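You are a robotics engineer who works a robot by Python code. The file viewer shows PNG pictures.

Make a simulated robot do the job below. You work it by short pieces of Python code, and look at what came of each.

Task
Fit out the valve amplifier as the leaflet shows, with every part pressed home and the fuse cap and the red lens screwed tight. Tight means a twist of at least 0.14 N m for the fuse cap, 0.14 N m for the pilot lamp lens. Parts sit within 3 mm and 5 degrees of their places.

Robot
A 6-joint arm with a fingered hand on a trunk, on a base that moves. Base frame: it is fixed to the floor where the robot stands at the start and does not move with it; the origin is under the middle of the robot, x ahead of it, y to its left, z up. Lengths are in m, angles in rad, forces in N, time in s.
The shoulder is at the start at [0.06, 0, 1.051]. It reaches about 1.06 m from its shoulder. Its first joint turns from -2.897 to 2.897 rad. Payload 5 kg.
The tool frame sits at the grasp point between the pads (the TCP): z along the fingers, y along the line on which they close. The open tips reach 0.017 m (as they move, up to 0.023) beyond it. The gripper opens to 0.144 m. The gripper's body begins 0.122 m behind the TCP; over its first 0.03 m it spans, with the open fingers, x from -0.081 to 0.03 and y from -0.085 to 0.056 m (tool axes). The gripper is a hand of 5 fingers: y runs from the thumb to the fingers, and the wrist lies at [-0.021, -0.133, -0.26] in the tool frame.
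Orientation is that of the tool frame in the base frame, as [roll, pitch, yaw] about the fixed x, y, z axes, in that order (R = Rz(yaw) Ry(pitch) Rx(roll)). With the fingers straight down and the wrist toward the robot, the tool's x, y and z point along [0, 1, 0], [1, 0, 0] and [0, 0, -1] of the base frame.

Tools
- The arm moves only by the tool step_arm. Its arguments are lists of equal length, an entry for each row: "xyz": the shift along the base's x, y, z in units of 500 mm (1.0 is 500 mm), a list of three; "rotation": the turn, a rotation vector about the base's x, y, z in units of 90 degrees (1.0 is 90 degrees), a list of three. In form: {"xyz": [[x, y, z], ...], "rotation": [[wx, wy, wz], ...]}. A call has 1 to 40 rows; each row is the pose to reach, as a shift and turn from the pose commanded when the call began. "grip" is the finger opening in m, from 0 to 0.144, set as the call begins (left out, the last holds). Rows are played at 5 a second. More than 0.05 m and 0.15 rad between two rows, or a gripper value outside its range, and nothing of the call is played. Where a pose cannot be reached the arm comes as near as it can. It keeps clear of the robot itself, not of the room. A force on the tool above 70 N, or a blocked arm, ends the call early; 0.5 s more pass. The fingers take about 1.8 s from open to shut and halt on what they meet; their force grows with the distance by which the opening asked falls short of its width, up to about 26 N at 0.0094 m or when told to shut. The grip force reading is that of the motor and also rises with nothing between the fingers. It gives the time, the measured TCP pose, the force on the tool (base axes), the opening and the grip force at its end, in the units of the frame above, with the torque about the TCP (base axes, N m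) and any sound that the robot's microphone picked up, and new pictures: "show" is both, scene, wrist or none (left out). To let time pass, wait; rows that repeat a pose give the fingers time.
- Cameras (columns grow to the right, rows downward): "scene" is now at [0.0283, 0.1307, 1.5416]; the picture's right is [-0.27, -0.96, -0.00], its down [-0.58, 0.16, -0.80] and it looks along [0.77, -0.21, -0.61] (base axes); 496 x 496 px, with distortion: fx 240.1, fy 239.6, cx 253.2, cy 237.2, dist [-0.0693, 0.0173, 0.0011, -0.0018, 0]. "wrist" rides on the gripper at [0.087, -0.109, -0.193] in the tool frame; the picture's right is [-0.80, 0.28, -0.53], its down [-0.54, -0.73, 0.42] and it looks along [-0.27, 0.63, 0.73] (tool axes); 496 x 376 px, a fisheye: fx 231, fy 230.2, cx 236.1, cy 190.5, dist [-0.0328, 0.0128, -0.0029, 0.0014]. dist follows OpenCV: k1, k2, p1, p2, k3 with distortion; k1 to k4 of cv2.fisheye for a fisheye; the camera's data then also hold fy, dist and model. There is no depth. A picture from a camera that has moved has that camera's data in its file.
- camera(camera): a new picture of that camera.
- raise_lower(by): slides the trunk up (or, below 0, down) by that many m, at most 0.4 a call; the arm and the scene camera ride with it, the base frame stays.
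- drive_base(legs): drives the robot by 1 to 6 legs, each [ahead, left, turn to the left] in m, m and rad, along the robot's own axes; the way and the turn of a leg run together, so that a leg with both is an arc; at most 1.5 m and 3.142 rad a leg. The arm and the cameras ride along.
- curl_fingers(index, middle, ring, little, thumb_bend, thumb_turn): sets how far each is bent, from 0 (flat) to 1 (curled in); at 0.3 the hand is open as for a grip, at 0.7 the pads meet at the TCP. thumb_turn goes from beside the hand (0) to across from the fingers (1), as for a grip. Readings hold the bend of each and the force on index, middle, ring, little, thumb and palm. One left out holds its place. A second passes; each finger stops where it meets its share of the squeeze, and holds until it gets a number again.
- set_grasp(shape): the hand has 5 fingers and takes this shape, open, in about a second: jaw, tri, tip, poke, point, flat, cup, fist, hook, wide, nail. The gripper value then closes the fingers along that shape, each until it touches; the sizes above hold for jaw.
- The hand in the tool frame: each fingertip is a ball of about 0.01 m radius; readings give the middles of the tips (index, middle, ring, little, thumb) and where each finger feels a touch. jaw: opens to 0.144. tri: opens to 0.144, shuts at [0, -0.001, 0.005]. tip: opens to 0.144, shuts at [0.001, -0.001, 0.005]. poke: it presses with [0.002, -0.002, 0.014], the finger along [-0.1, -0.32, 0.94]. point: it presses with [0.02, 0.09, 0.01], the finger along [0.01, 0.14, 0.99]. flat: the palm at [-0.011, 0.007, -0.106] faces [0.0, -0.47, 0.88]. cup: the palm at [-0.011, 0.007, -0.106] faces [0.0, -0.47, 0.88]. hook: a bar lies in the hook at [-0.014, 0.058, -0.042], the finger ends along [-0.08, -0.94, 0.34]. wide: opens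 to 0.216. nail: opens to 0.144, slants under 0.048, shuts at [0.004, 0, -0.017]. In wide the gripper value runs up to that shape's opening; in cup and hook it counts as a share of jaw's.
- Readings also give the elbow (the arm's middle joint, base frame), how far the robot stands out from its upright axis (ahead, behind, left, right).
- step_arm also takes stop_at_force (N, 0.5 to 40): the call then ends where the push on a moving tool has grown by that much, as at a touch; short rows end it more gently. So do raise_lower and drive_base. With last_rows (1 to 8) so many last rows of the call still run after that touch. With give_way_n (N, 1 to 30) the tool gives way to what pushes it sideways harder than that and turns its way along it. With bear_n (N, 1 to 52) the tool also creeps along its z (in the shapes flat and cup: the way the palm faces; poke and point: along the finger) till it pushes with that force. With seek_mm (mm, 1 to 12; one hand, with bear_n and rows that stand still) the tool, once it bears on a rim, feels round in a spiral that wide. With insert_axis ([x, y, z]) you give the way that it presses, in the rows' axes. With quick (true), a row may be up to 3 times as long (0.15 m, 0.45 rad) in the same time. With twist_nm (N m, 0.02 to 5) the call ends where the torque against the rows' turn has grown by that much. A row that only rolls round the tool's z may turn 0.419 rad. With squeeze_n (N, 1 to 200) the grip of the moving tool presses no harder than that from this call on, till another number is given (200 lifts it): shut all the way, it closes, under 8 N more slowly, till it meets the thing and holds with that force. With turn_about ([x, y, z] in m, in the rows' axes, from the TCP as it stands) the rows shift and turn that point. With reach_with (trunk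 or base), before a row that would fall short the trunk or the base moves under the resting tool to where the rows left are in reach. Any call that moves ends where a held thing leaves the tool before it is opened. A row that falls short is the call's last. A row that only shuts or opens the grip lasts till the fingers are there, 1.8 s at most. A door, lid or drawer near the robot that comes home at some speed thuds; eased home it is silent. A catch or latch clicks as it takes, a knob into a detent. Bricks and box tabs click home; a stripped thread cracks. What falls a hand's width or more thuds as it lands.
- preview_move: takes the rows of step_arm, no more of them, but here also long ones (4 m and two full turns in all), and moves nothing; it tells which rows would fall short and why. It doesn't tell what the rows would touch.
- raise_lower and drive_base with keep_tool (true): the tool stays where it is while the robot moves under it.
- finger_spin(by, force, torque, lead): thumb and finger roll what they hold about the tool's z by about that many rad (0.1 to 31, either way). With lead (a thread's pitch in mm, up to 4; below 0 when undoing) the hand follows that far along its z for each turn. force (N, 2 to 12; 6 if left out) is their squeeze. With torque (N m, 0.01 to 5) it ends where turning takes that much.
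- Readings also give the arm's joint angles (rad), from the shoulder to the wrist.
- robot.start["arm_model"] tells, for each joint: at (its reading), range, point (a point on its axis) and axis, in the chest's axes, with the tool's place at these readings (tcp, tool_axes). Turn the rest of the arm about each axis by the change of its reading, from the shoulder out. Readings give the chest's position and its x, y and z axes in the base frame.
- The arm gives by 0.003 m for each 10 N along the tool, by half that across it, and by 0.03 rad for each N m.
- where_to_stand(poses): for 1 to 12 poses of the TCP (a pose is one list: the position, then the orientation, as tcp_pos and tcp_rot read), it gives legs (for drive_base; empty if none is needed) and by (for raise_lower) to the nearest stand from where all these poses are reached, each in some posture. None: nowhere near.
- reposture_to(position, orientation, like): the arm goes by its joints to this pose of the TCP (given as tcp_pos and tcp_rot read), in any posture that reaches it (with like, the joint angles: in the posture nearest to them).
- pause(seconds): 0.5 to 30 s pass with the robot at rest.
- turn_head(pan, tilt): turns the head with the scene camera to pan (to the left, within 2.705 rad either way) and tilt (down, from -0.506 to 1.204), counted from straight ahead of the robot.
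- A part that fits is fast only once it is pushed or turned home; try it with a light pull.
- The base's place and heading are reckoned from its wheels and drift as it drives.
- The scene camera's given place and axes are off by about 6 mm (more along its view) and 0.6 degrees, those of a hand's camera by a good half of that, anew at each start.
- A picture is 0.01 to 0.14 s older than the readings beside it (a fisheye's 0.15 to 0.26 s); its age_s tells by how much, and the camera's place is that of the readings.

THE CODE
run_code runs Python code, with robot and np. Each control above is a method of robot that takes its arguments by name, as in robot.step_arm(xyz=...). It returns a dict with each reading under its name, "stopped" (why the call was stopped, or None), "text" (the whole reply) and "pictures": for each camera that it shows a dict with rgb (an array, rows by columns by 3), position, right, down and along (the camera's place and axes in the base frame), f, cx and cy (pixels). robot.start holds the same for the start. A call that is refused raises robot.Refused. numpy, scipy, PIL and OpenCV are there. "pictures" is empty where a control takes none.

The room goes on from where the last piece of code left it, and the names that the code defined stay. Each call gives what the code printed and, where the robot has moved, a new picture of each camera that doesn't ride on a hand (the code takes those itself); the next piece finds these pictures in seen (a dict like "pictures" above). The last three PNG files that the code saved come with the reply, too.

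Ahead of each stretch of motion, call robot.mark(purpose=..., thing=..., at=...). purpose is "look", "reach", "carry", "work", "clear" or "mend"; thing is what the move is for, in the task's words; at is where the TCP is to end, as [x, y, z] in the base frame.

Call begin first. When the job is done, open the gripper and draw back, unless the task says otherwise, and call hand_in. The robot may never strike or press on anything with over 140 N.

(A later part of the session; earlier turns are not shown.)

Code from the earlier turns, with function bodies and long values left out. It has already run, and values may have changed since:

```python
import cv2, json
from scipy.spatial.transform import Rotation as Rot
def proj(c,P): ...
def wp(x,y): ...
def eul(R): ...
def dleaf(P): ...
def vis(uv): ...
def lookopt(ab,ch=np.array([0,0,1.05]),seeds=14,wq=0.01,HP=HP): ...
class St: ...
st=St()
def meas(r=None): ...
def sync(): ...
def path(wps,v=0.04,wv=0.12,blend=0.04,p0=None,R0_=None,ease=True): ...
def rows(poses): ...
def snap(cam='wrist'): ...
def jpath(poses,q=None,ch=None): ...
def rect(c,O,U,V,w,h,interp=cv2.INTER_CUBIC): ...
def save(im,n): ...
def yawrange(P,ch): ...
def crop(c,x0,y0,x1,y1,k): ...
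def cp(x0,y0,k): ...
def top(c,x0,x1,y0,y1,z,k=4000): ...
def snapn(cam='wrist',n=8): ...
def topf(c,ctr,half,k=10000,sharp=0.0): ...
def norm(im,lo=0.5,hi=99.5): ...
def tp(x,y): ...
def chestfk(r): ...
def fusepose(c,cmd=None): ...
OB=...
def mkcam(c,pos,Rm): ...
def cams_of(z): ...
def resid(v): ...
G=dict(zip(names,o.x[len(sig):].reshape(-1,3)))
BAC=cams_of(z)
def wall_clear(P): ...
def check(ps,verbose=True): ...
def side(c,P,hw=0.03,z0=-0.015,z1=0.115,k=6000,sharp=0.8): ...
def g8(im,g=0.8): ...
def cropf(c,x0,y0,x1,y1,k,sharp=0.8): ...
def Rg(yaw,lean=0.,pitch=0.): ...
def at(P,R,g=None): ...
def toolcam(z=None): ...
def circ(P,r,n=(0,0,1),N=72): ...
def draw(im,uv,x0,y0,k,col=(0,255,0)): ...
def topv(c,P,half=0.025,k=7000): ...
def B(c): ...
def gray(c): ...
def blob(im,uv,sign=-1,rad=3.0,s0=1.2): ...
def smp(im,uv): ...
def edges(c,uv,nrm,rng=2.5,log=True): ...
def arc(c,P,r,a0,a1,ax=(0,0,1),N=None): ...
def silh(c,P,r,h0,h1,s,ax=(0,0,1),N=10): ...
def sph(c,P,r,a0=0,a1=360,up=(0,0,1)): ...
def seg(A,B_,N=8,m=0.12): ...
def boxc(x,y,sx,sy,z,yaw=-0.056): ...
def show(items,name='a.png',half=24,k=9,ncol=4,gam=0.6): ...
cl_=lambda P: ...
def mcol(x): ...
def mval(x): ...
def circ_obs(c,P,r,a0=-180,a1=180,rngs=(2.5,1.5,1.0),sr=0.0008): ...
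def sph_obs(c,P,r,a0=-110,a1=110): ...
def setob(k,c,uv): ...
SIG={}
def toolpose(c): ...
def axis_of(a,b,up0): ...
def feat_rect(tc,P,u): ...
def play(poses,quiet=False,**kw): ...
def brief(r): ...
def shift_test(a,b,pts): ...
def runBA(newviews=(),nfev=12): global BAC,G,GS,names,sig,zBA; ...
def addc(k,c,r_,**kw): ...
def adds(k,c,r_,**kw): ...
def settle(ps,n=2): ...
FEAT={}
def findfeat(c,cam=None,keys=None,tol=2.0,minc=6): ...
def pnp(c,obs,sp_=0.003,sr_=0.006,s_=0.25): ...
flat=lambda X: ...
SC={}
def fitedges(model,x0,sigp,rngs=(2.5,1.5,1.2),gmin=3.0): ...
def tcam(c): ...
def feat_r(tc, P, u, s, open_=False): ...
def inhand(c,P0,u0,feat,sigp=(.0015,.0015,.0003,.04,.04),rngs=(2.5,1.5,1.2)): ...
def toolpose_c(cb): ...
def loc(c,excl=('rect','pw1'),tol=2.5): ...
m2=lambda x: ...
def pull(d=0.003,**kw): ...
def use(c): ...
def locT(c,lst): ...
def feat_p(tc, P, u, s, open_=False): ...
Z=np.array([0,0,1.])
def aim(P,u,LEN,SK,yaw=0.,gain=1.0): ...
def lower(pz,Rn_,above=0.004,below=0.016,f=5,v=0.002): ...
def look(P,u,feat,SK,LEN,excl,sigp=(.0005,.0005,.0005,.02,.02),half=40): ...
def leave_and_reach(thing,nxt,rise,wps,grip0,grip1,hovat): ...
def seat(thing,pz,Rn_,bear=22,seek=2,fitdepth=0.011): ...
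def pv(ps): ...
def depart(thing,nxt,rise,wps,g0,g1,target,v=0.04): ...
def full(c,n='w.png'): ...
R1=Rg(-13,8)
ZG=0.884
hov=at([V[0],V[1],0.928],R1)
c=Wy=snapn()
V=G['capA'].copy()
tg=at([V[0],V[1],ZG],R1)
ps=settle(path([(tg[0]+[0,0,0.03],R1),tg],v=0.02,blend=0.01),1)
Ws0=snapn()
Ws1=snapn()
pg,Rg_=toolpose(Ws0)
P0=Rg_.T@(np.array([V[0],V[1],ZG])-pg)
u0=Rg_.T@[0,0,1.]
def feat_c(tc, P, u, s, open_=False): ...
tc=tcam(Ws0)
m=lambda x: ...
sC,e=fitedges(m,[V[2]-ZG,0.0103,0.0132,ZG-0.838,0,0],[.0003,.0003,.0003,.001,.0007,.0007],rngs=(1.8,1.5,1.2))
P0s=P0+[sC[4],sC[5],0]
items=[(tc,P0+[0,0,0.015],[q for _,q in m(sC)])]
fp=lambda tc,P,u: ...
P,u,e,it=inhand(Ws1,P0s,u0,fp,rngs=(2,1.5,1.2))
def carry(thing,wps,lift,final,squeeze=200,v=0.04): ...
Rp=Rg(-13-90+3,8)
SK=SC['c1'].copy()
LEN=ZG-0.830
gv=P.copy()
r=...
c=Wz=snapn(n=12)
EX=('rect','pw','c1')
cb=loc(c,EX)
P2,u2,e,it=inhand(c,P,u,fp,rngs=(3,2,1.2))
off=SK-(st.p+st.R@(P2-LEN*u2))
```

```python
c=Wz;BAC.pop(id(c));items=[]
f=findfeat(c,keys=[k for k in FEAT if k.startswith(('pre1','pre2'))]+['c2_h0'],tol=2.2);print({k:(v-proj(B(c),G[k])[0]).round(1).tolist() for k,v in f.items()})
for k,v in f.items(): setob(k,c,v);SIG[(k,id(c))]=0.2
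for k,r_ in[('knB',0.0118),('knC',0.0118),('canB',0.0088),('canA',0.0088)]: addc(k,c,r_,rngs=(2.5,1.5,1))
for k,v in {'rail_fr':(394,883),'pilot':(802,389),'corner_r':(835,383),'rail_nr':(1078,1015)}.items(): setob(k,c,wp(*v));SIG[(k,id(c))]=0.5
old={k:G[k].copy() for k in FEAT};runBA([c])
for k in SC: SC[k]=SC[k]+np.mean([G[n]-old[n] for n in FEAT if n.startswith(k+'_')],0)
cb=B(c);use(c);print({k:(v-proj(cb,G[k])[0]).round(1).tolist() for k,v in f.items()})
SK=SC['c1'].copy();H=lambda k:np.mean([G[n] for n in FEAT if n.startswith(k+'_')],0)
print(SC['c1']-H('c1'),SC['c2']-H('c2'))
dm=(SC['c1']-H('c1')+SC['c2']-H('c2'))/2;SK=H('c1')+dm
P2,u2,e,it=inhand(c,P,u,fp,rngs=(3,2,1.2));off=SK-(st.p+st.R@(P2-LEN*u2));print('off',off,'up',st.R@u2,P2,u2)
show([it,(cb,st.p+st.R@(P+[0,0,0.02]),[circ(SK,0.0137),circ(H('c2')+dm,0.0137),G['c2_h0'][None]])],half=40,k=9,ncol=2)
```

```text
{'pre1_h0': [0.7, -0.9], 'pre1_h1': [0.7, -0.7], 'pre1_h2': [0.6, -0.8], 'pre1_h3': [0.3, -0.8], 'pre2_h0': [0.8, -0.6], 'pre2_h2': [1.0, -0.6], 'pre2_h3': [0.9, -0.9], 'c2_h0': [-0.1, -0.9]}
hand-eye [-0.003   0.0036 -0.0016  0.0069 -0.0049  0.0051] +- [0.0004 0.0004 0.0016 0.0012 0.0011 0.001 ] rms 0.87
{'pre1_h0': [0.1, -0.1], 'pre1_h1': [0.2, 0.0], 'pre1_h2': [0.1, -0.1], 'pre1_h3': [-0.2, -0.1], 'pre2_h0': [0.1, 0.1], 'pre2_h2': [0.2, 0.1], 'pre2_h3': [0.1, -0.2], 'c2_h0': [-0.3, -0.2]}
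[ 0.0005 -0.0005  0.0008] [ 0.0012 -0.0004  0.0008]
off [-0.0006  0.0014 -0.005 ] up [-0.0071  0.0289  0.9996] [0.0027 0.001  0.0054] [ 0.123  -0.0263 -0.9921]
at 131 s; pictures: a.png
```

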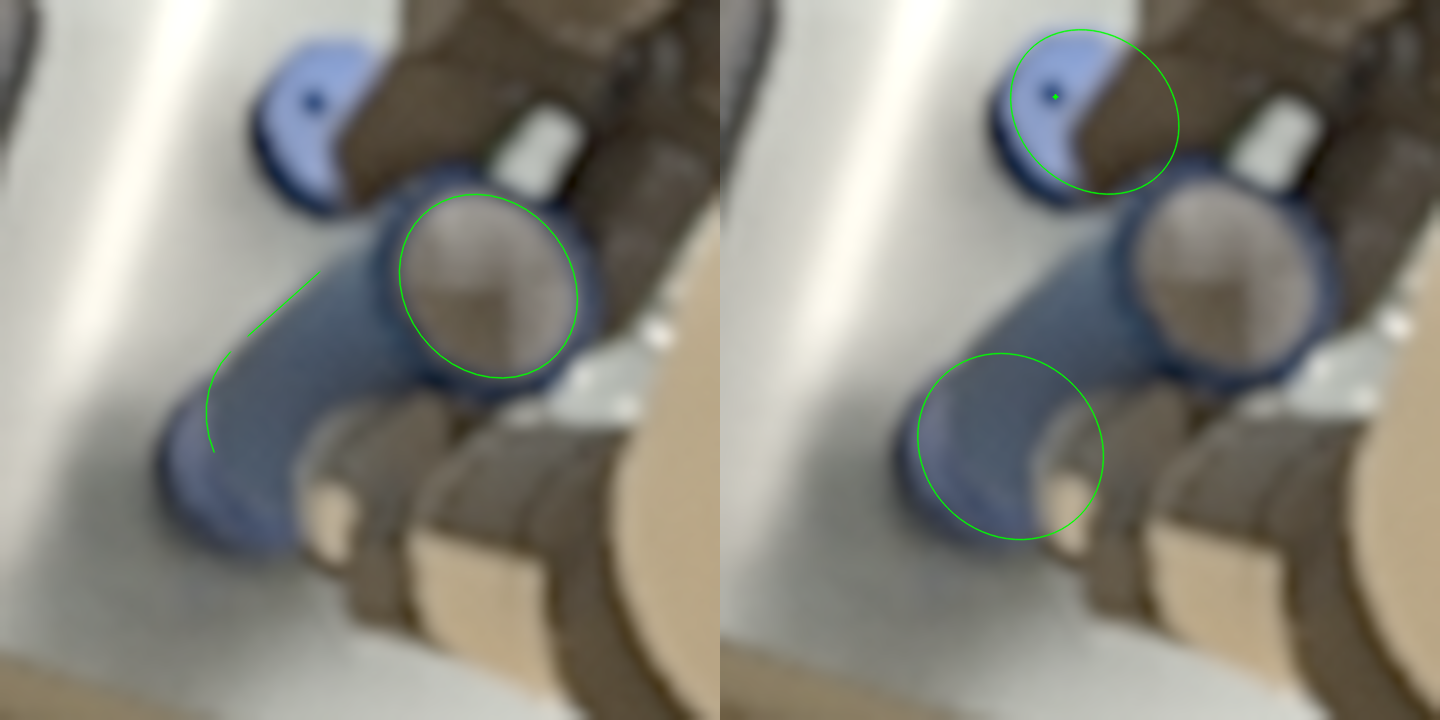

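```python
DM={'c':np.array([0.0012,-0.0004,0]),'p':np.array([0.0002,0.0006,0])}
sock=lambda k:H(k)+DM[k[0]]
SK=sock('c1');P,u=P2,u2
pz,Rn_=aim(P,u,LEN,SK,gain=0.8)
r=seat('capacitor',pz,Rn_)
c=snapn(n=12);show([(B(c),SK+[0,0,0.035],[circ(SK,0.0137)])],half=42,k=9)
```

```text
stopped: stopped in row 7: the force on the tool changed by as much as was asked; the commanded pose now lies on the row's line, as far along as the tool got | time_s=132.6 tcp_pos=[0.8834, -0.1622, 0.9443] tcp_rot=[-3.127, -0.129, -0.175] force=[0.9, -0.1, 0.9] wrist_torque=[0.0, -0.03, 0.01] width=0.0144 gripper_force=20.5 finger forces=[14.8, 8.5, 0.0, 0.0, 20.1, 0.0]
    touch : [[0.0095, 0.0119, 0.0066], [-0.007, 0.0103, 0.0074], None, None, [0.0014, -0.0133, 0.0048]]
depth mm 0.4 side [-0.2  0.5]
stopped: None | time_s=149.3 tcp_pos=[0.8852, -0.1639, 0.9423] tcp_rot=[-3.129, -0.131, -0.174] force=[-1.5, 0.2, 7.0] mean force=[-0.96, -0.54, 4.52] wrist_torque=[-0.05, 0.04, -0.02] width=0.016 gripper_force=26.1 finger forces=[17.6, 11.6, 0.1, 0.0, 24.1, 0.0]
    touch : [[0.0095, 0.0111, 0.0049], [-0.007, 0.0103, 0.0089], None, None, [0.0, -0.0137, 0.0043]]
    the tool went since the first touch : [0.0017, -0.0001, -0.0006]
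took 16.7 depth 2.4 turn [-0.5 -0.2 -0.1]
at 149 s; pictures: scene, a.png
```

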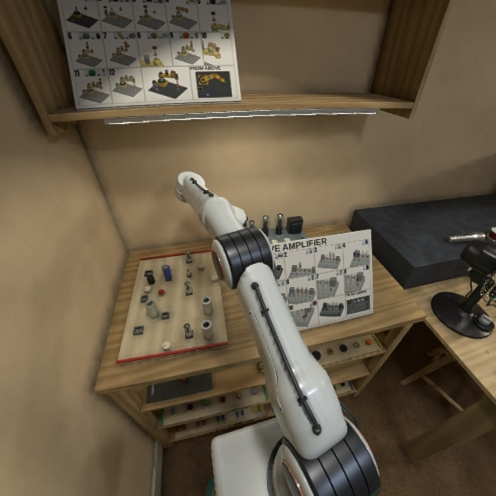

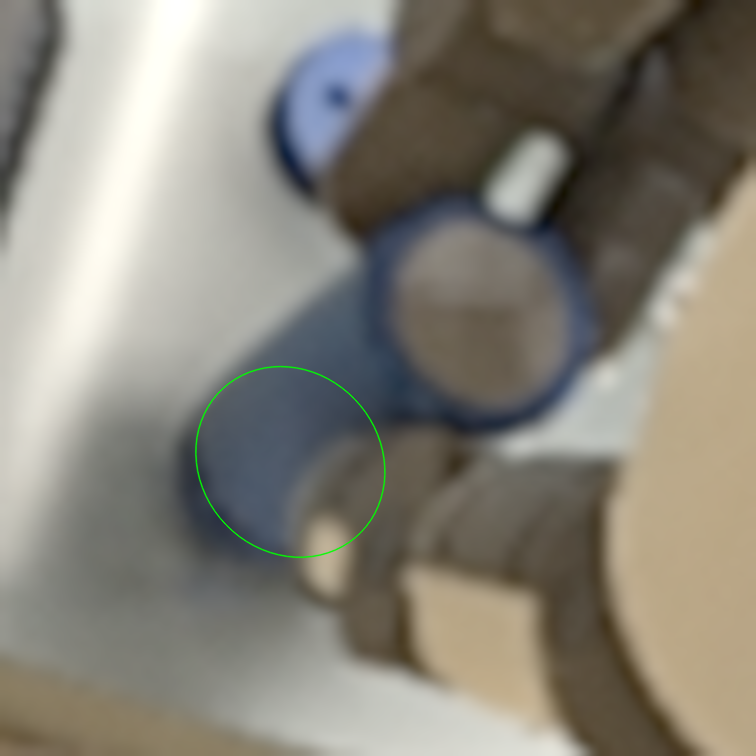

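```python
def loc2(c,keys,circs=(),tol=2.2):
    f=findfeat(c,keys=keys,tol=tol)
    for k,r_ in circs: f[k]=circ_obs(c,G[k],r_)[0]
    cb,e,d=pnp(c,f,0.001,0.002);print('loc',len(f),np.median(e).round(2),d);BAC[id(c)]=cb;return cb
K1=[k for k in FEAT if k.startswith(('pre1','pre2'))]+['c2_h0'];C1=[('knB',0.0118),('knC',0.0118)]
cb=loc2(c,K1,C1);use(c)
P2,u2,e,it=inhand(c,P,u,fp,sigp=(.001,.001,.0007,.03,.03),rngs=(2,1.5,1.2));print('off',SK-(st.p+st.R@(P2-LEN*u2)),'up',st.R@u2,P2,u2)
show([it],half=40,k=9)
P,u=P2,u2
pz,Rn_=aim(P,u,LEN,SK,yaw=-7,gain=0.8)
ps=settle([(st.p+[0,0,0.004],st.R)]+path([(pz+[0,0,0.003],Rn_)],p0=st.p+[0,0,0.004],R0_=st.R,wv=0.05,ease=False),2)
pv(ps+[(pz-[0,0,0.012],Rn_)])
```

```text
loc 10 0.14 [ 0.0004  0.0005  0.0003  0.0004 -0.0005 -0.0026]
off [-0.0018  0.0003  0.0026] up [-0.0095  0.0254  0.9996] [0.0019 0.0003 0.0056] [ 0.1165 -0.0366 -0.9925]
every row is in reach
[-0.19  1.    0.    0.7  -1.27  2.03  1.44] 0.0 0.07
at 149 s; pictures: scene, a.png
```

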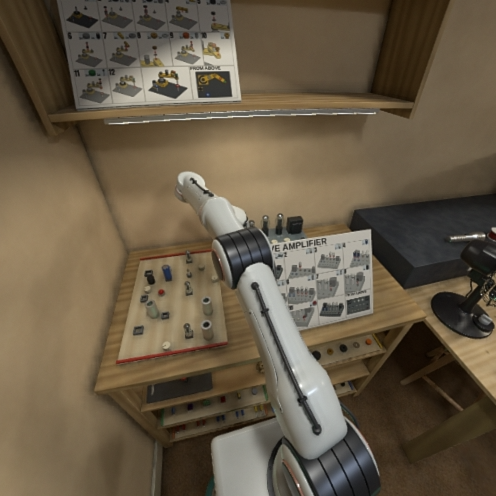

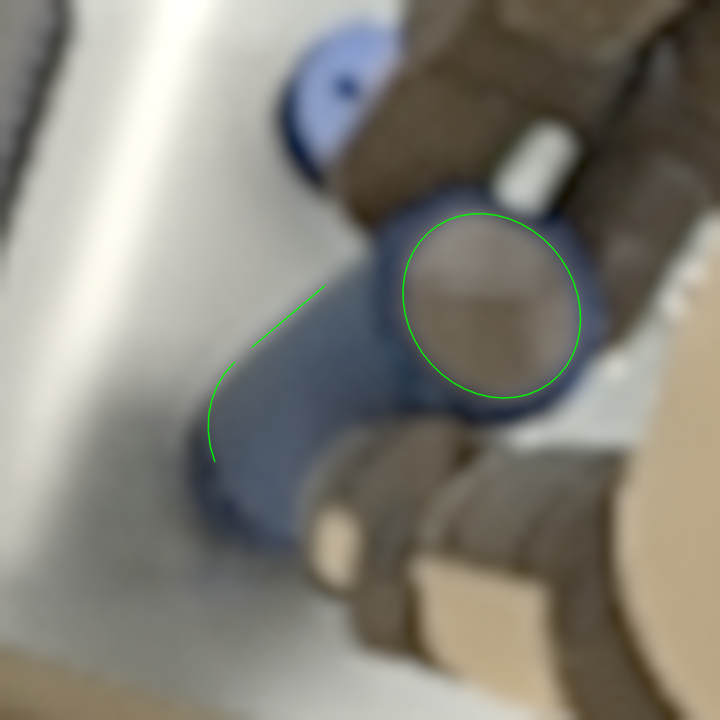

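```python
robot.mark(purpose='work',thing='capacitor',at=list(map(float,pz-[0,0,0.011])))
r=play(ps);c=snapn(n=12);cb=loc2(c,K1,C1);use(c)
P2,u2,e,it=inhand(c,P,u,fp,sigp=(.001,.001,.0007,.03,.03),rngs=(2,1.5,1.2));print('off',SK-(st.p+st.R@(P2-LEN*u2)),'up',st.R@u2,P2,u2)
show([it,(cb,st.p+st.R@(P+[0,0,0.02]),[circ(SK,0.0137),circ(sock('c2'),0.0137),G['c2_h0'][None]])],half=40,k=9,ncol=2)
```

```text
stopped: None | time_s=150.6 tcp_pos=[0.8855, -0.1628, 0.9422] tcp_rot=[-3.101, -0.123, -0.302] force=[-0.4, -0.6, -0.9] mean force=[-0.02, -0.04, -0.28] wrist_torque=[0.0, -0.01, 0.0] width=0.0154 gripper_force=26.1 finger forces=[19.7, 11.8, 0.0, 0.1, 24.5, 0.1]
    touch : [[0.0088, 0.0107, 0.0045], [-0.0082, 0.0101, 0.0075], None, None, [0.0001, -0.0136, 0.0036]]
loc 11 0.09 [ 0.0001  0.0005  0.0006 -0.0003  0.0001 -0.    ]
off [-0.0027 -0.0013  0.0016] up [-0.0269 -0.0025  0.9996] [0.0019 0.0004 0.0056] [ 0.0983 -0.0291 -0.9947]
at 151 s; pictures: scene, a.png
```

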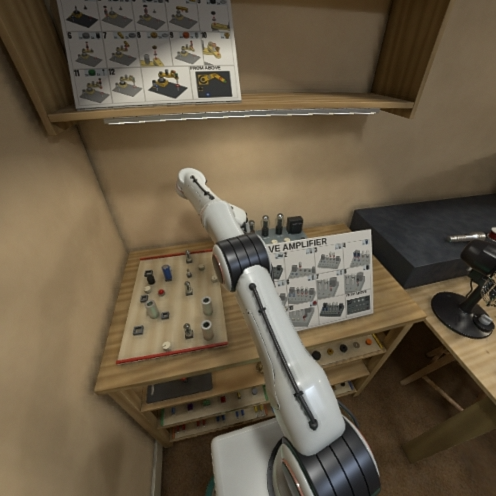

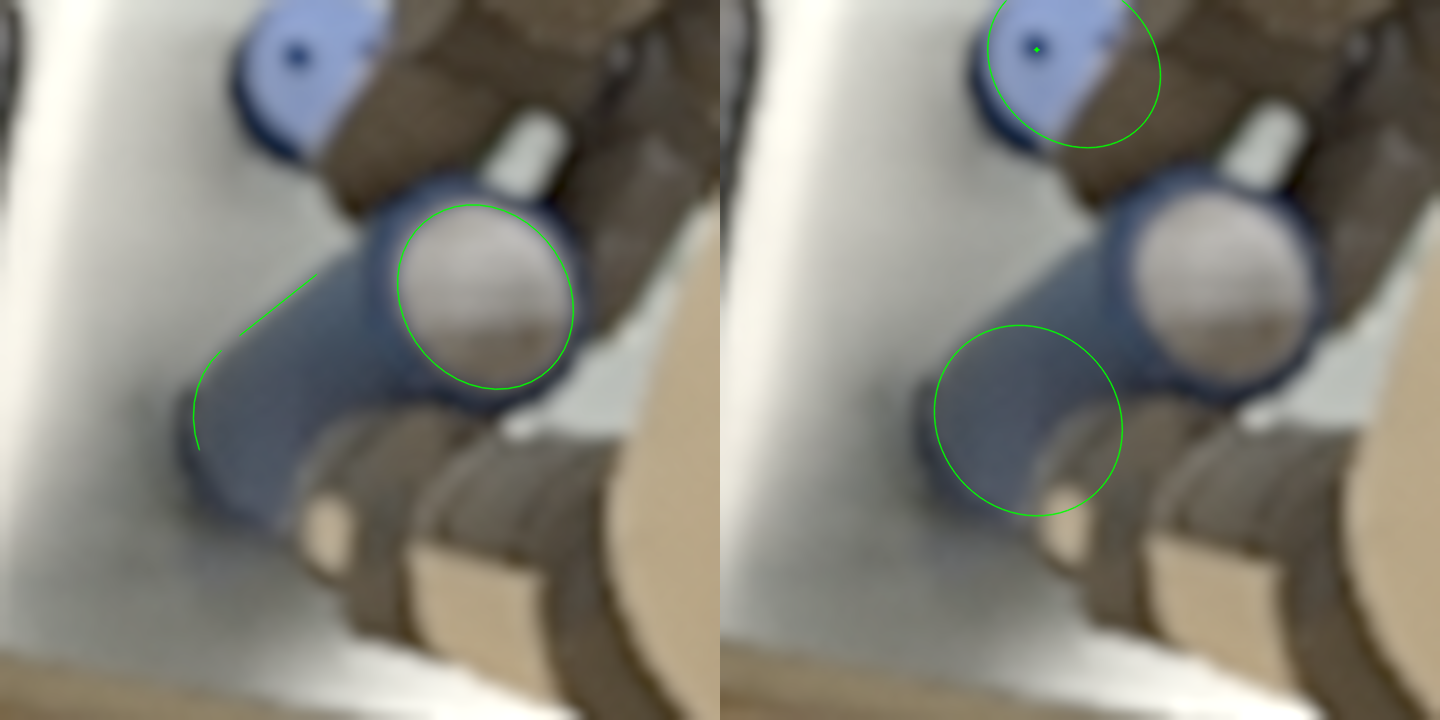

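```python
WL=[p for p in st.pics if p['cam']=='wrist'][-5:]
print([(p['id'],p['r']['time_s']) for p in WL])
def enh(c,x0=186,y0=222,x1=246,y1=274,k=8):
    im=cropf(c,x0,y0,x1,y1,k,1.0);im=im/np.median(im[200:330,120:200]);return im
ims=[enh(p) for p in WL[1:]]
a=np.hstack([np.clip((i-0.45)/1.1*255,0,255) for i in ims[:4]]).astype(np.uint8)
save(np.vstack([a[:,:960],a[:,960:]]),'a.png')
```

```text
[(42, 124.1), (43, 126.0), (44, 130.7), (45, 149.3), (46, 150.6)]
at 151 s; pictures: a.png
```

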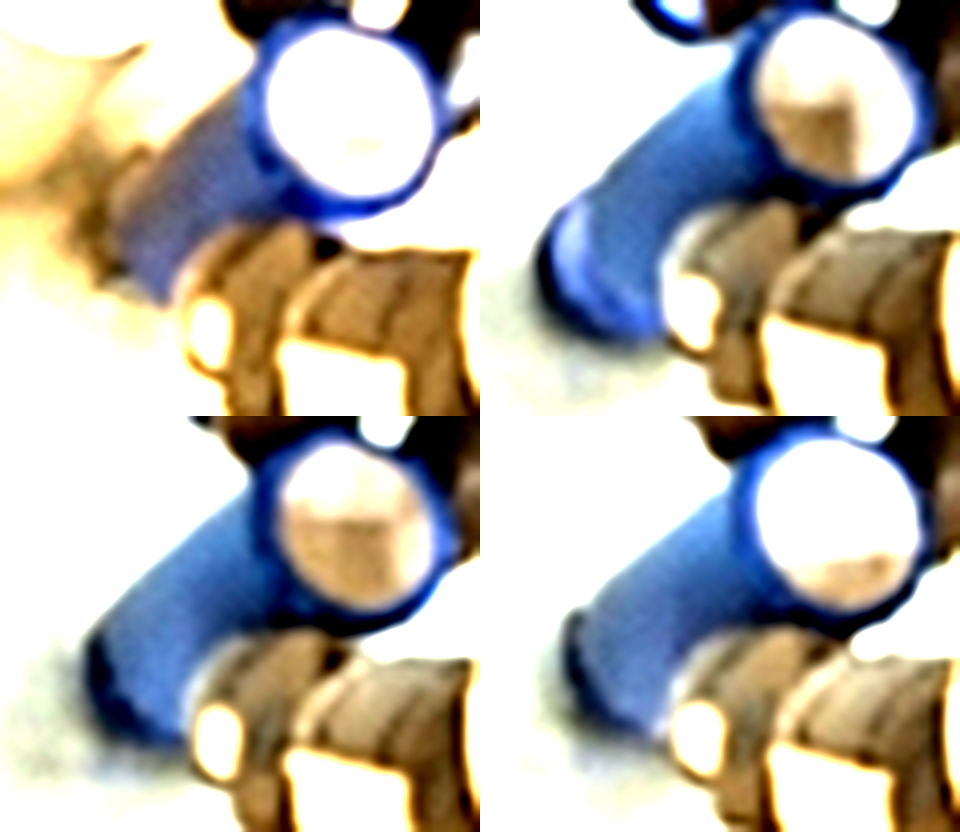

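```python
P=P2;u=(u+2*u2)/3;u/=np.linalg.norm(u)
pz,Rn_=aim(P,u,LEN,SK,gain=0.7);print(pz-st.p)
def seat(thing,pz,Rn_,bear=22,seek=2,fitdepth=0.011,above=0.003,mark=True):
    if mark: robot.mark(purpose='work',thing=thing,at=list(map(float,pz-[0,0,fitdepth])))
    r=lower(pz,Rn_,above=above,below=fitdepth+0.004,f=3,v=0.0015);t0=r['time_s']
    sync();r=play([(st.p,st.R)]*3,bear_n=bear,seek_mm=seek,insert_axis=[0,0,-1]);print('took',round(r['time_s']-t0,1),'depth',round((pz[2]-meas()[0][2])*1e3,1),'turn',Rot.from_matrix(meas()[1]@Rn_.T).as_rotvec(degrees=True).round(1))
    sync();return r
r=seat('capacitor',pz,Rn_,above=0.001,seek=2.5,mark=False)
c=snapn(n=12);cb=loc2(c,K1,C1);use(c)
P2,u2,e,it=inhand(c,P,u,fp,sigp=(.001,.001,.0007,.03,.03),rngs=(2,1.5,1.2));print('off',SK-(st.p+st.R@(P2-LEN*u2)),'up',st.R@u2,P2,u2)
show([it,(cb,st.p+st.R@(P+[0,0,0.02]),[circ(SK,0.0137),circ(sock('c2'),0.0137),G['c2_h0'][None]])],half=40,k=9,ncol=2)
```

```text
[-0.0015 -0.0012  0.0017]
stopped: stopped in row 6: the force on the tool changed by as much as was asked; the commanded pose now lies on the row's line, as far along as the tool got | time_s=152.3 tcp_pos=[0.8841, -0.163, 0.9443] tcp_rot=[-3.111, -0.104, -0.3] force=[-0.7, -0.3, -0.3] wrist_torque=[0.0, 0.02, -0.04] width=0.0153 gripper_force=25.4 finger forces=[20.1, 11.0, 0.0, 0.1, 24.8, 0.1]
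    touch : [[0.0089, 0.0112, 0.0045], [-0.0072, 0.0094, 0.0076], None, None, [0.0001, -0.014, 0.0039]]
depth mm 0.8 side [-0.1  0.5]
stopped: stopped in row 3: it sank and bears again, or is held from two sides; the commanded pose is now the measured one | time_s=156.1 tcp_pos=[0.8857, -0.1673, 0.933] tcp_rot=[-3.117, -0.092, -0.319] force=[0.9, 0.4, 2.8] mean force=[-0.8, 0.06, 6.45] wrist_torque=[0.0, 0.02, -0.02] width=0.0153 gripper_force=25.5 finger forces=[14.6, 10.4, 0.1, 0.0, 25.3, 0.0]
    touch : [[0.0101, 0.01, 0.0058], [-0.0074, 0.0094, 0.0077], None, None, [0.0, -0.0139, 0.0043]]
    the tool went since the first touch : [0.0009, -0.0017, -0.0107]
    heard : snap
took 3.8 depth 12.1 turn [-0.2  1.2 -1.1]
loc 11 0.19 [-0.0006  0.0008 -0.0004  0.0002  0.0003 -0.0017]
off [0.0005 0.0008 0.013 ] up [ 0.0082 -0.0179  0.9998] [ 0.002  -0.0001  0.0057] [ 0.1037 -0.0099 -0.9946]
at 156 s; pictures: scene, a.png
```

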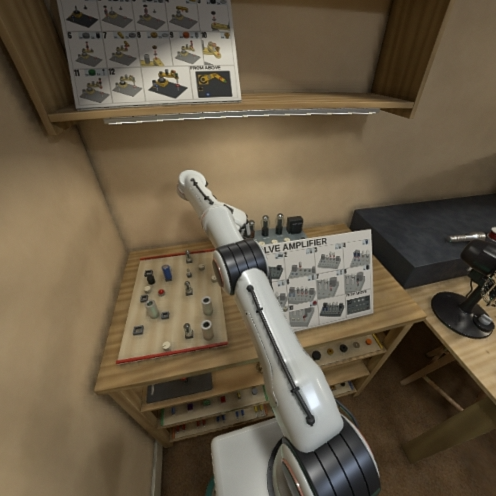

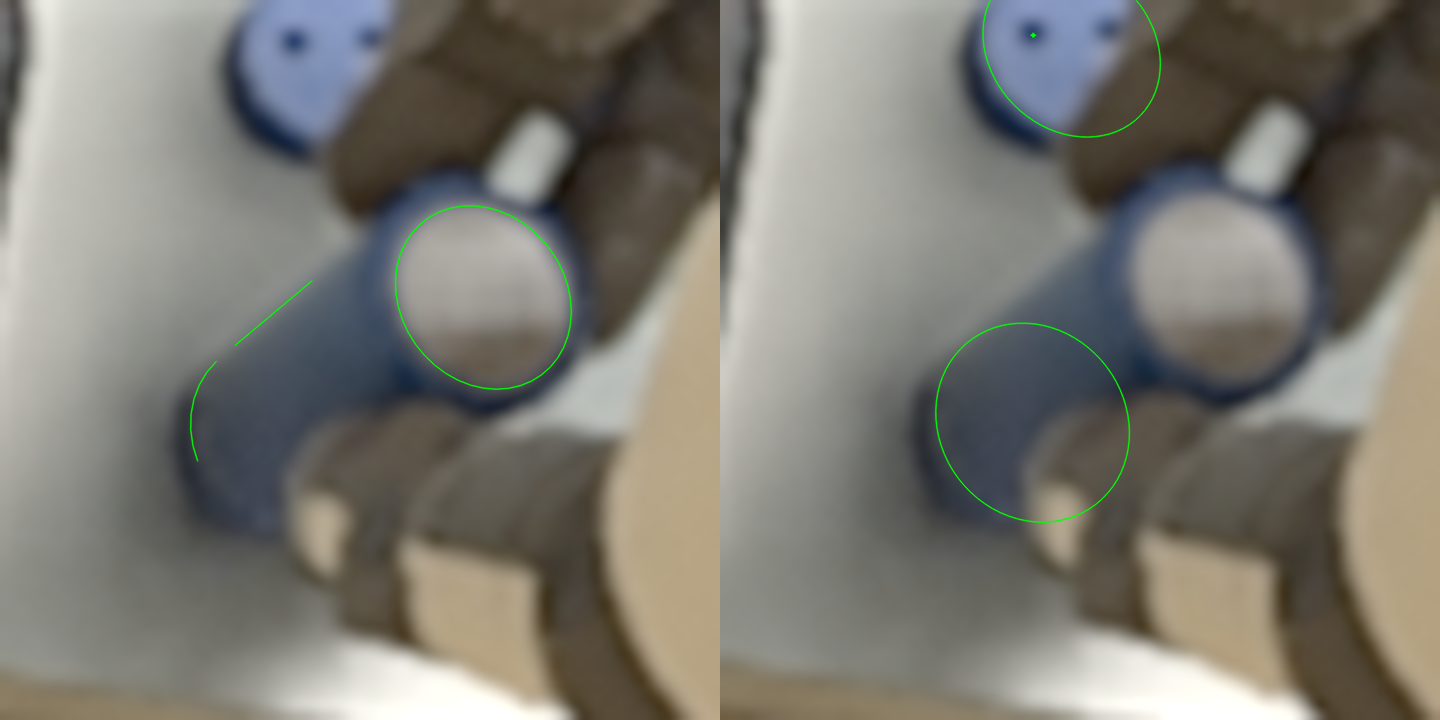

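```python
r=pull(0.0035);assert r['mean force'][2]<-1.5
R1=Rg(57);V=G['capB'].copy();ZG=0.884;hov=at([V[0],V[1],0.926],R1)
r=depart('capacitor','capacitor',0.05,[(np.array([0.85,-0.02,0.985]),Rg(-25,3)),(hov[0]+[0,-0.01,0.035],Rg(50)),hov],0.042,0.042,at([V[0],V[1],ZG],R1)[0])
c=Wy2=snapn();full(c);items=[]
for k,r_ in[('capB',0.0103),('knD',0.0118),('canB',0.0088),('canC2',0.0093),('fcapT',0.0125)]: addc(k,c,r_,rngs=(2,1.2,1))
adds('svB',c,0.0105,a0=-80,a1=80)
runBA([c]);show(items,half=20,k=6,ncol=6);print(G['capB'],G['svB'])
```

```text
pull None [0.8852, -0.1673, 0.9335] [-0.47, 1.33, -4.25] [0.3, 0.4, -5.1] None
n=30 leaf 0.096 wall 0.034 shelf 0.088 ikerr 0.0000 dqmax 0.22 qend [-0.24  0.66  0.    1.28  0.37  0.92 -1.34] ['every row is in reach']
stopped: None | time_s=166.3 tcp_pos=[0.8328, 0.1126, 0.9305] tcp_rot=[-3.136, -0.001, 2.567] force=[0.1, -0.1, 0.1] mean force=[-0.18, 0.5, -0.38] wrist_torque=[0.03, -0.01, -0.01] width=0.042 gripper_force=0.0 finger forces=[0.0, 0.1, 0.1, 0.0, 0.0, 0.0]
hand-eye [-0.0032  0.0035 -0.0018  0.0071 -0.0045  0.0047] +- [0.0004 0.0004 0.0016 0.0012 0.001  0.001 ] rms 0.88
[0.8343 0.1126 0.8996] [0.7421 0.0381 0.8842]
at 166 s; pictures: scene, w.png, a.png
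```

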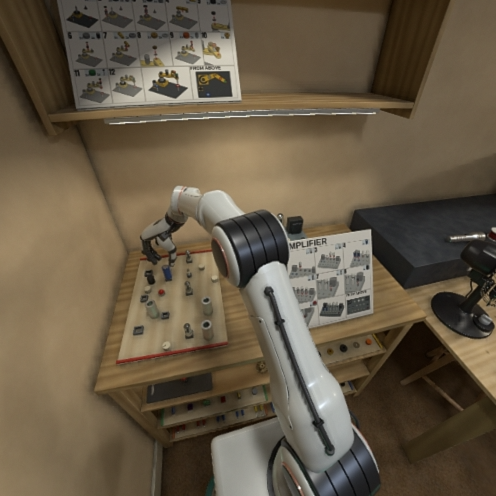

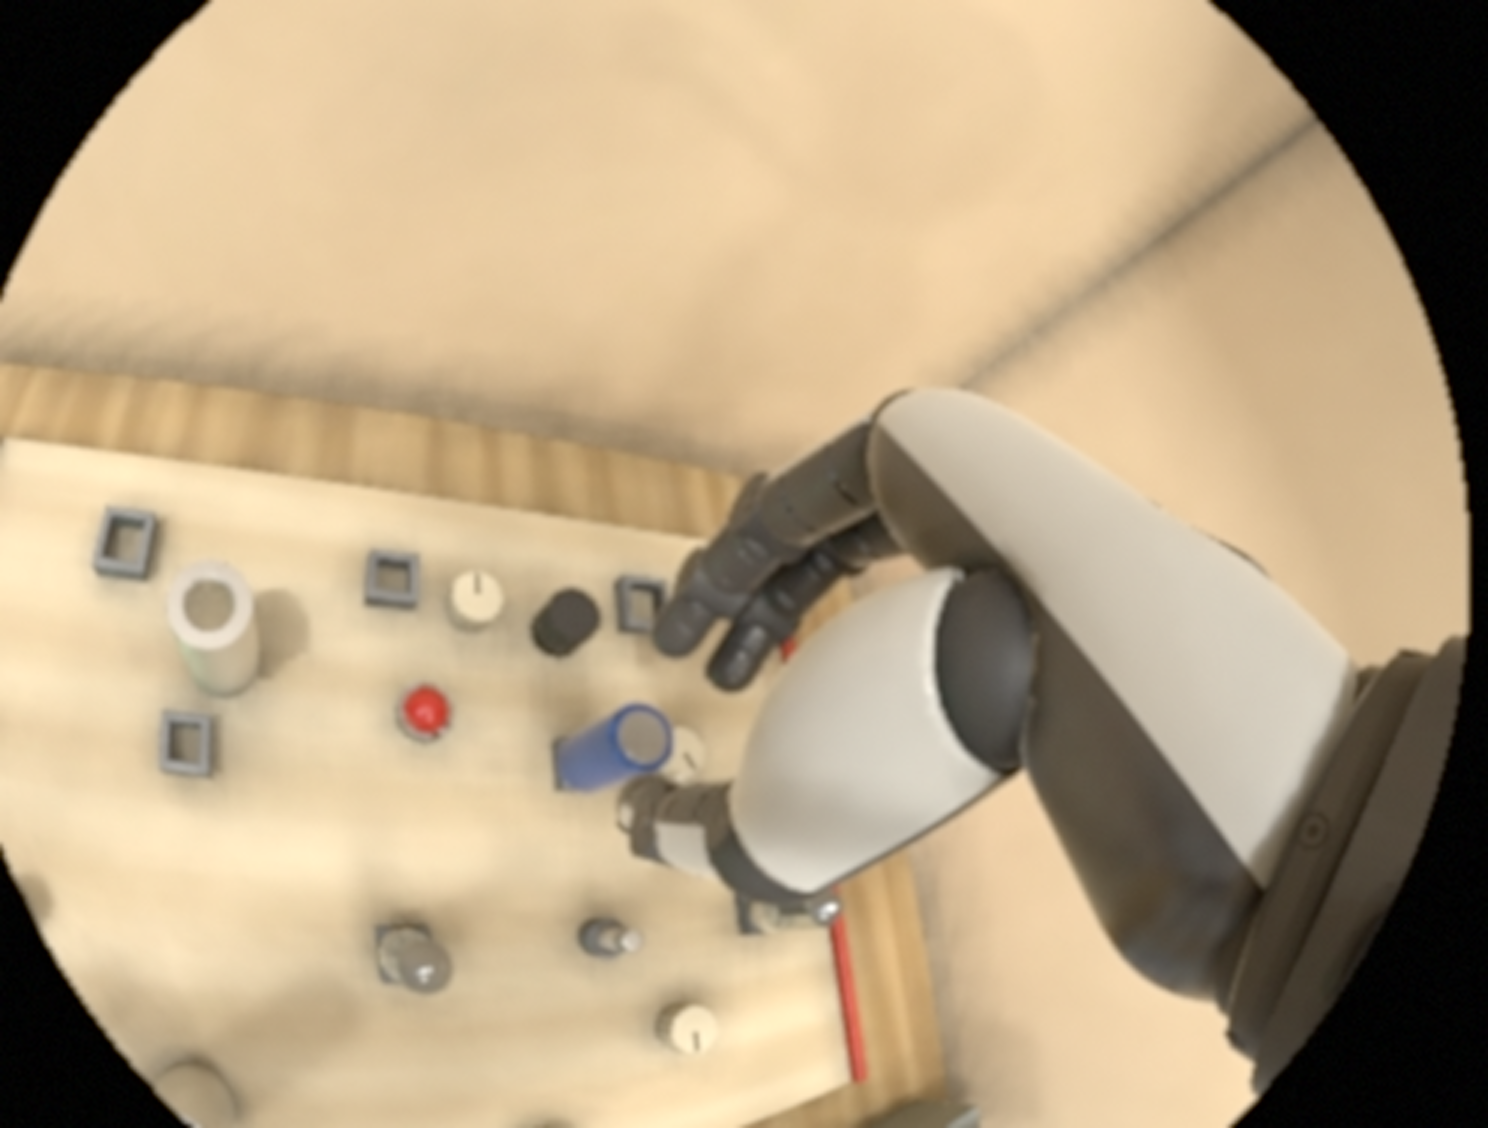

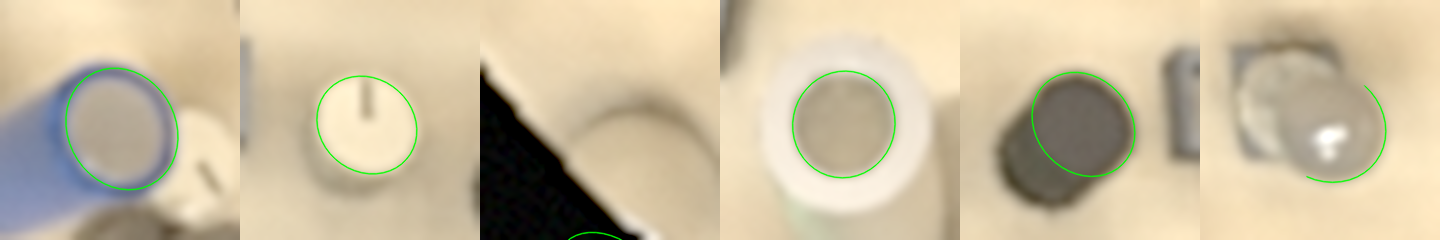

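```python
c=Wy2;OB['canB']=[(a,b) for a,b in OB['canB'] if a is not c];items=[]
setob('capB',c,wp(642,736));addc('knC',c,0.0118,rngs=(1.5,1));setob('lensR',c,wp(425,714));setob('fuseT',c,wp(628,941));setob('fuse',c,wp(600,936));setob('rail_fr',c,wp(860,1081))
runBA([c]);use(c);V=G['capB'].copy();print(V,G['fuseT'],G['fuse'],G['lensR']);gp=np.array([0.0002,0.0,0.005])
def grab(V,ZG,R1,circs,squeeze=4,gpt=None):
    tg=at([V[0],V[1],ZG],R1,gpt)
    ps=settle(path([(tg[0]+[0,0,0.7*(st.p[2]-tg[0][2])],R1),tg],v=0.02,blend=0.008),1)
    r=play(ps,quiet=True);a=snapn()
    r=play([(st.p,st.R)]*2,grip=0.0,squeeze_n=squeeze);print(r['fingertips']);b=snapn()
    for c in(a,b): locT(c,circs)
    pg,Rg_=toolpose(a);P0=Rg_.T@(np.array([V[0],V[1],ZG])-pg);u0=Rg_.T@Z;print('P0',P0,u0)
    return a,b,P0,u0
Ws0,Ws1,P0,u0=grab(V,ZG,R1,[('knD',0.0118),('knC',0.0118),('fcapT',0.0125),('canC2',0.0093)])
def feat_c(tc,P,u,s,open_=False):
    return [arc(tc,P+s[0]*u,s[1],-180,180,u),silh(tc,P,s[2],-s[3]+0.006,-0.008,-1,u,12),arc(tc,P-s[3]*u,s[2],-70,25,u)]
tc=tcam(Ws0);m=lambda x:[(tc,q) for q in feat_c(tc,P0+[x[4],x[5],0],u0,x,True)]
sC,e=fitedges(m,[V[2]-ZG,0.0105,0.0135,0.0455,0,0],[.0003,.0001,.0002,.001,.0007,.0007],rngs=(1.3,1.2,1.0));print(sC,e);P0s=P0+[sC[4],sC[5],0]
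items=[(tc,P0+[0,0,0.015],[q for _,q in m(sC)])];fp=lambda tc,P,u:feat_c(tc,P,u,sC)
P,u,e,it=inhand(Ws1,P0s,u0,fp,rngs=(1.8,1.3,1.0));print(P,u);items.append(it);show(items,'w.png',half=36,k=9,ncol=3)
```

```text
hand-eye [-0.0032  0.0035 -0.0014  0.0064 -0.0049  0.0051] +- [0.0004 0.0004 0.0016 0.0011 0.0011 0.001 ] rms 0.88
[0.834  0.1128 0.8993] [0.8305 0.0331 0.8625] [0.8289 0.0336 0.8383] [0.7645 0.1389 0.8358]
stopped: None | time_s=169.1 tcp_pos=[0.834, 0.1126, 0.8885] tcp_rot=[3.139, -0.001, 2.567] force=[0.2, 1.4, -0.9] mean force=[0.12, 0.08, 0.39] wrist_torque=[0.03, 0.0, 0.0] width=0.0195 gripper_force=3.7 finger forces=[2.6, 1.7, 0.0, 0.0, 4.0, 0.0]
    touch : [[0.0073, 0.0102, 0.005], [-0.009, 0.0128, 0.0048], None, None, [-0.0014, -0.0133, 0.005]]
[[0.0122, 0.0158, 0.0058], [-0.0124, 0.0192, 0.0056], [-0.0353, -0.0102, -0.0833], [-0.0507, -0.0116, -0.0922], [-0.0009, -0.0235, 0.0035]]
locT [0.15 0.11 0.15 0.3 ] [-0.0007  0.0005  0.0015  0.001   0.0005 -0.0018]
locT [0.07 0.28 0.19 0.08] [-0.0001  0.0007 -0.0002  0.0015  0.0007 -0.0017]
P0 [-0.0007 -0.      0.0076] [ 0.0034  0.0031 -1.    ]
[ 0.0154  0.0105  0.0134  0.0474  0.0004 -0.0001] [0.0003 0.0001 0.0001 0.0005 0.0001 0.0002]
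[-0.0017 -0.0003  0.0074] [-0.0152  0.0004 -0.9999]
at 169 s; pictures: scene, w.png
```

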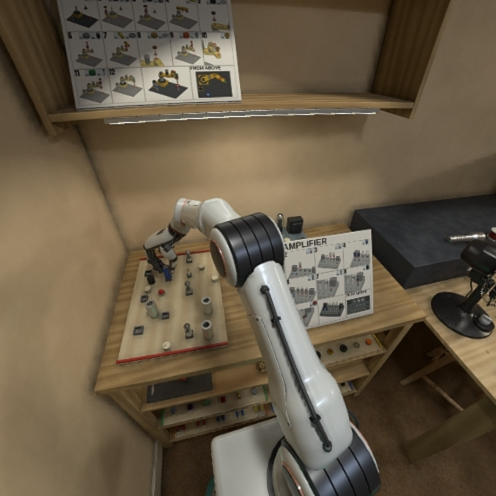

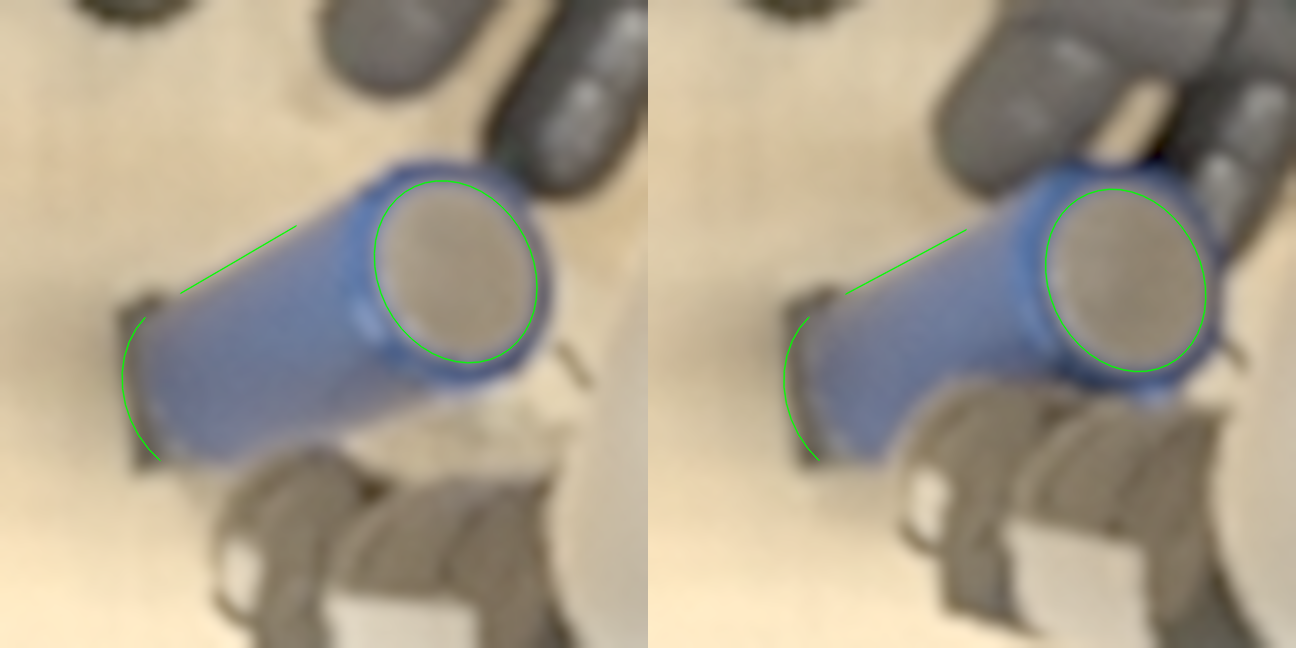

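```python
def grab(V,ZG,R1,circs,squeeze=4,gpt=None):
    tg=at([V[0],V[1],ZG],R1,gpt)
    ps=settle(path([(tg[0]+[0,0,0.7*(st.p[2]-tg[0][2])],R1),tg],v=0.02,blend=0.008),2)
    r=play(ps,quiet=True);a=snapn()
    r=play([(st.p,st.R)]*2,grip=0.0,squeeze_n=squeeze);print(r['fingertips']);b=snapn()
    for c in(a,b): locT(c,circs)
    pa,Ra=toolpose(a);pg,Rg_=toolpose(b);print('between',pg-pa);P0=Rg_.T@(np.array([V[0],V[1],ZG])-pg);u0=Rg_.T@Z;print('P0',P0,u0)
    return a,b,P0,u0
pg,Rg_=toolpose(Ws1);P0=Rg_.T@(np.array([V[0],V[1],ZG])-pg);sC[3]=0.0432;print(P0)
P,u,e,it=inhand(Ws1,P0,u0,fp,sigp=(.001,.001,.0003,.015,.015),rngs=(1.2,1.0));print(P,u);items=[it]
tips0=np.array(Ws1['r']['fingertips'])
use(Ws1);Rp=Rg(57-89+3);SK=sock('c2');LEN=ZG-0.830;gv=P.copy()
r=carry('capacitor',[at([0.83,-0.03,0.975],Rg(15),gv),at([0.83,-0.2,0.975],Rp,gv),at([SK[0],SK[1],0.972],Rp,gv),at([SK[0],SK[1],SK[2]+LEN+0.007],Rp,gv)],0.07,[SK[0],SK[1],0.935])
c=Wz2=snapn(n=12);full(c)
EX=('rect','pw','c1','c2')
cb=loc(c,EX);use(c)
P2,u2,e,it=inhand(c,P,u,fp,rngs=(2.5,1.5,1.0));off=SK-(st.p+st.R@(P2-LEN*u2));print('off',off,'up',st.R@u2,P2,u2)
d=tips0[:2,1]-np.array(r['fingertips'])[:2,1];print('advance',d,'roll',40*(d[0]-d[1])/0.013)
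show(items+[it,(cb,st.p+st.R@(P+[0,0,0.02]),[circ(SK,0.0137)]+[G[f'c2_h{j}'][None] for j in range(3)])],half=34,k=8,ncol=3)
```

```text
[-0.0003 -0.0004  0.0045]
[-0.0007 -0.0014  0.0044] [ 0.0035 -0.0136 -0.9999]
n=23 leaf 0.081 wall 0.095 shelf 0.105 ikerr 0.0000 dqmax 0.18 qend [ 0.01  0.53  0.    1.44 -0.69  0.75  0.62] ['every row is in reach']
stopped: None | time_s=173.9 tcp_pos=[0.8856, -0.2224, 0.9519] tcp_rot=[-3.139, 0.002, 1.07] force=[-0.2, -0.3, -1.1] mean force=[-0.07, -0.31, -0.66] wrist_torque=[0.0, 0.01, -0.01] width=0.0167 gripper_force=26.2 finger forces=[10.9, 11.7, 0.0, 0.0, 22.7, 0.1]
    touch : [[0.0087, 0.0102, 0.0058], [-0.0105, 0.0118, 0.0049], None, None, [0.0001, -0.0128, 0.0046]]
[[0.0125, 0.0147, 0.006], [-0.0136, 0.0179, 0.0047], [-0.0357, -0.006, -0.0922], [-0.0534, -0.0085, -0.0998], [0.0, -0.0217, 0.0037]]
loc 29 res 0.33 [-0.0002  0.0006  0.0006  0.001   0.0001  0.0006]
off [-0.0007  0.004  -0.0078] up [-0.0061  0.0294  0.9995] [-0.0013  0.0002  0.0045] [ 0.0209 -0.0222 -0.9995]
advance [0.0011 0.0013] roll -0.6153846153846063
at 174 s; pictures: scene, w.png, a.png
```

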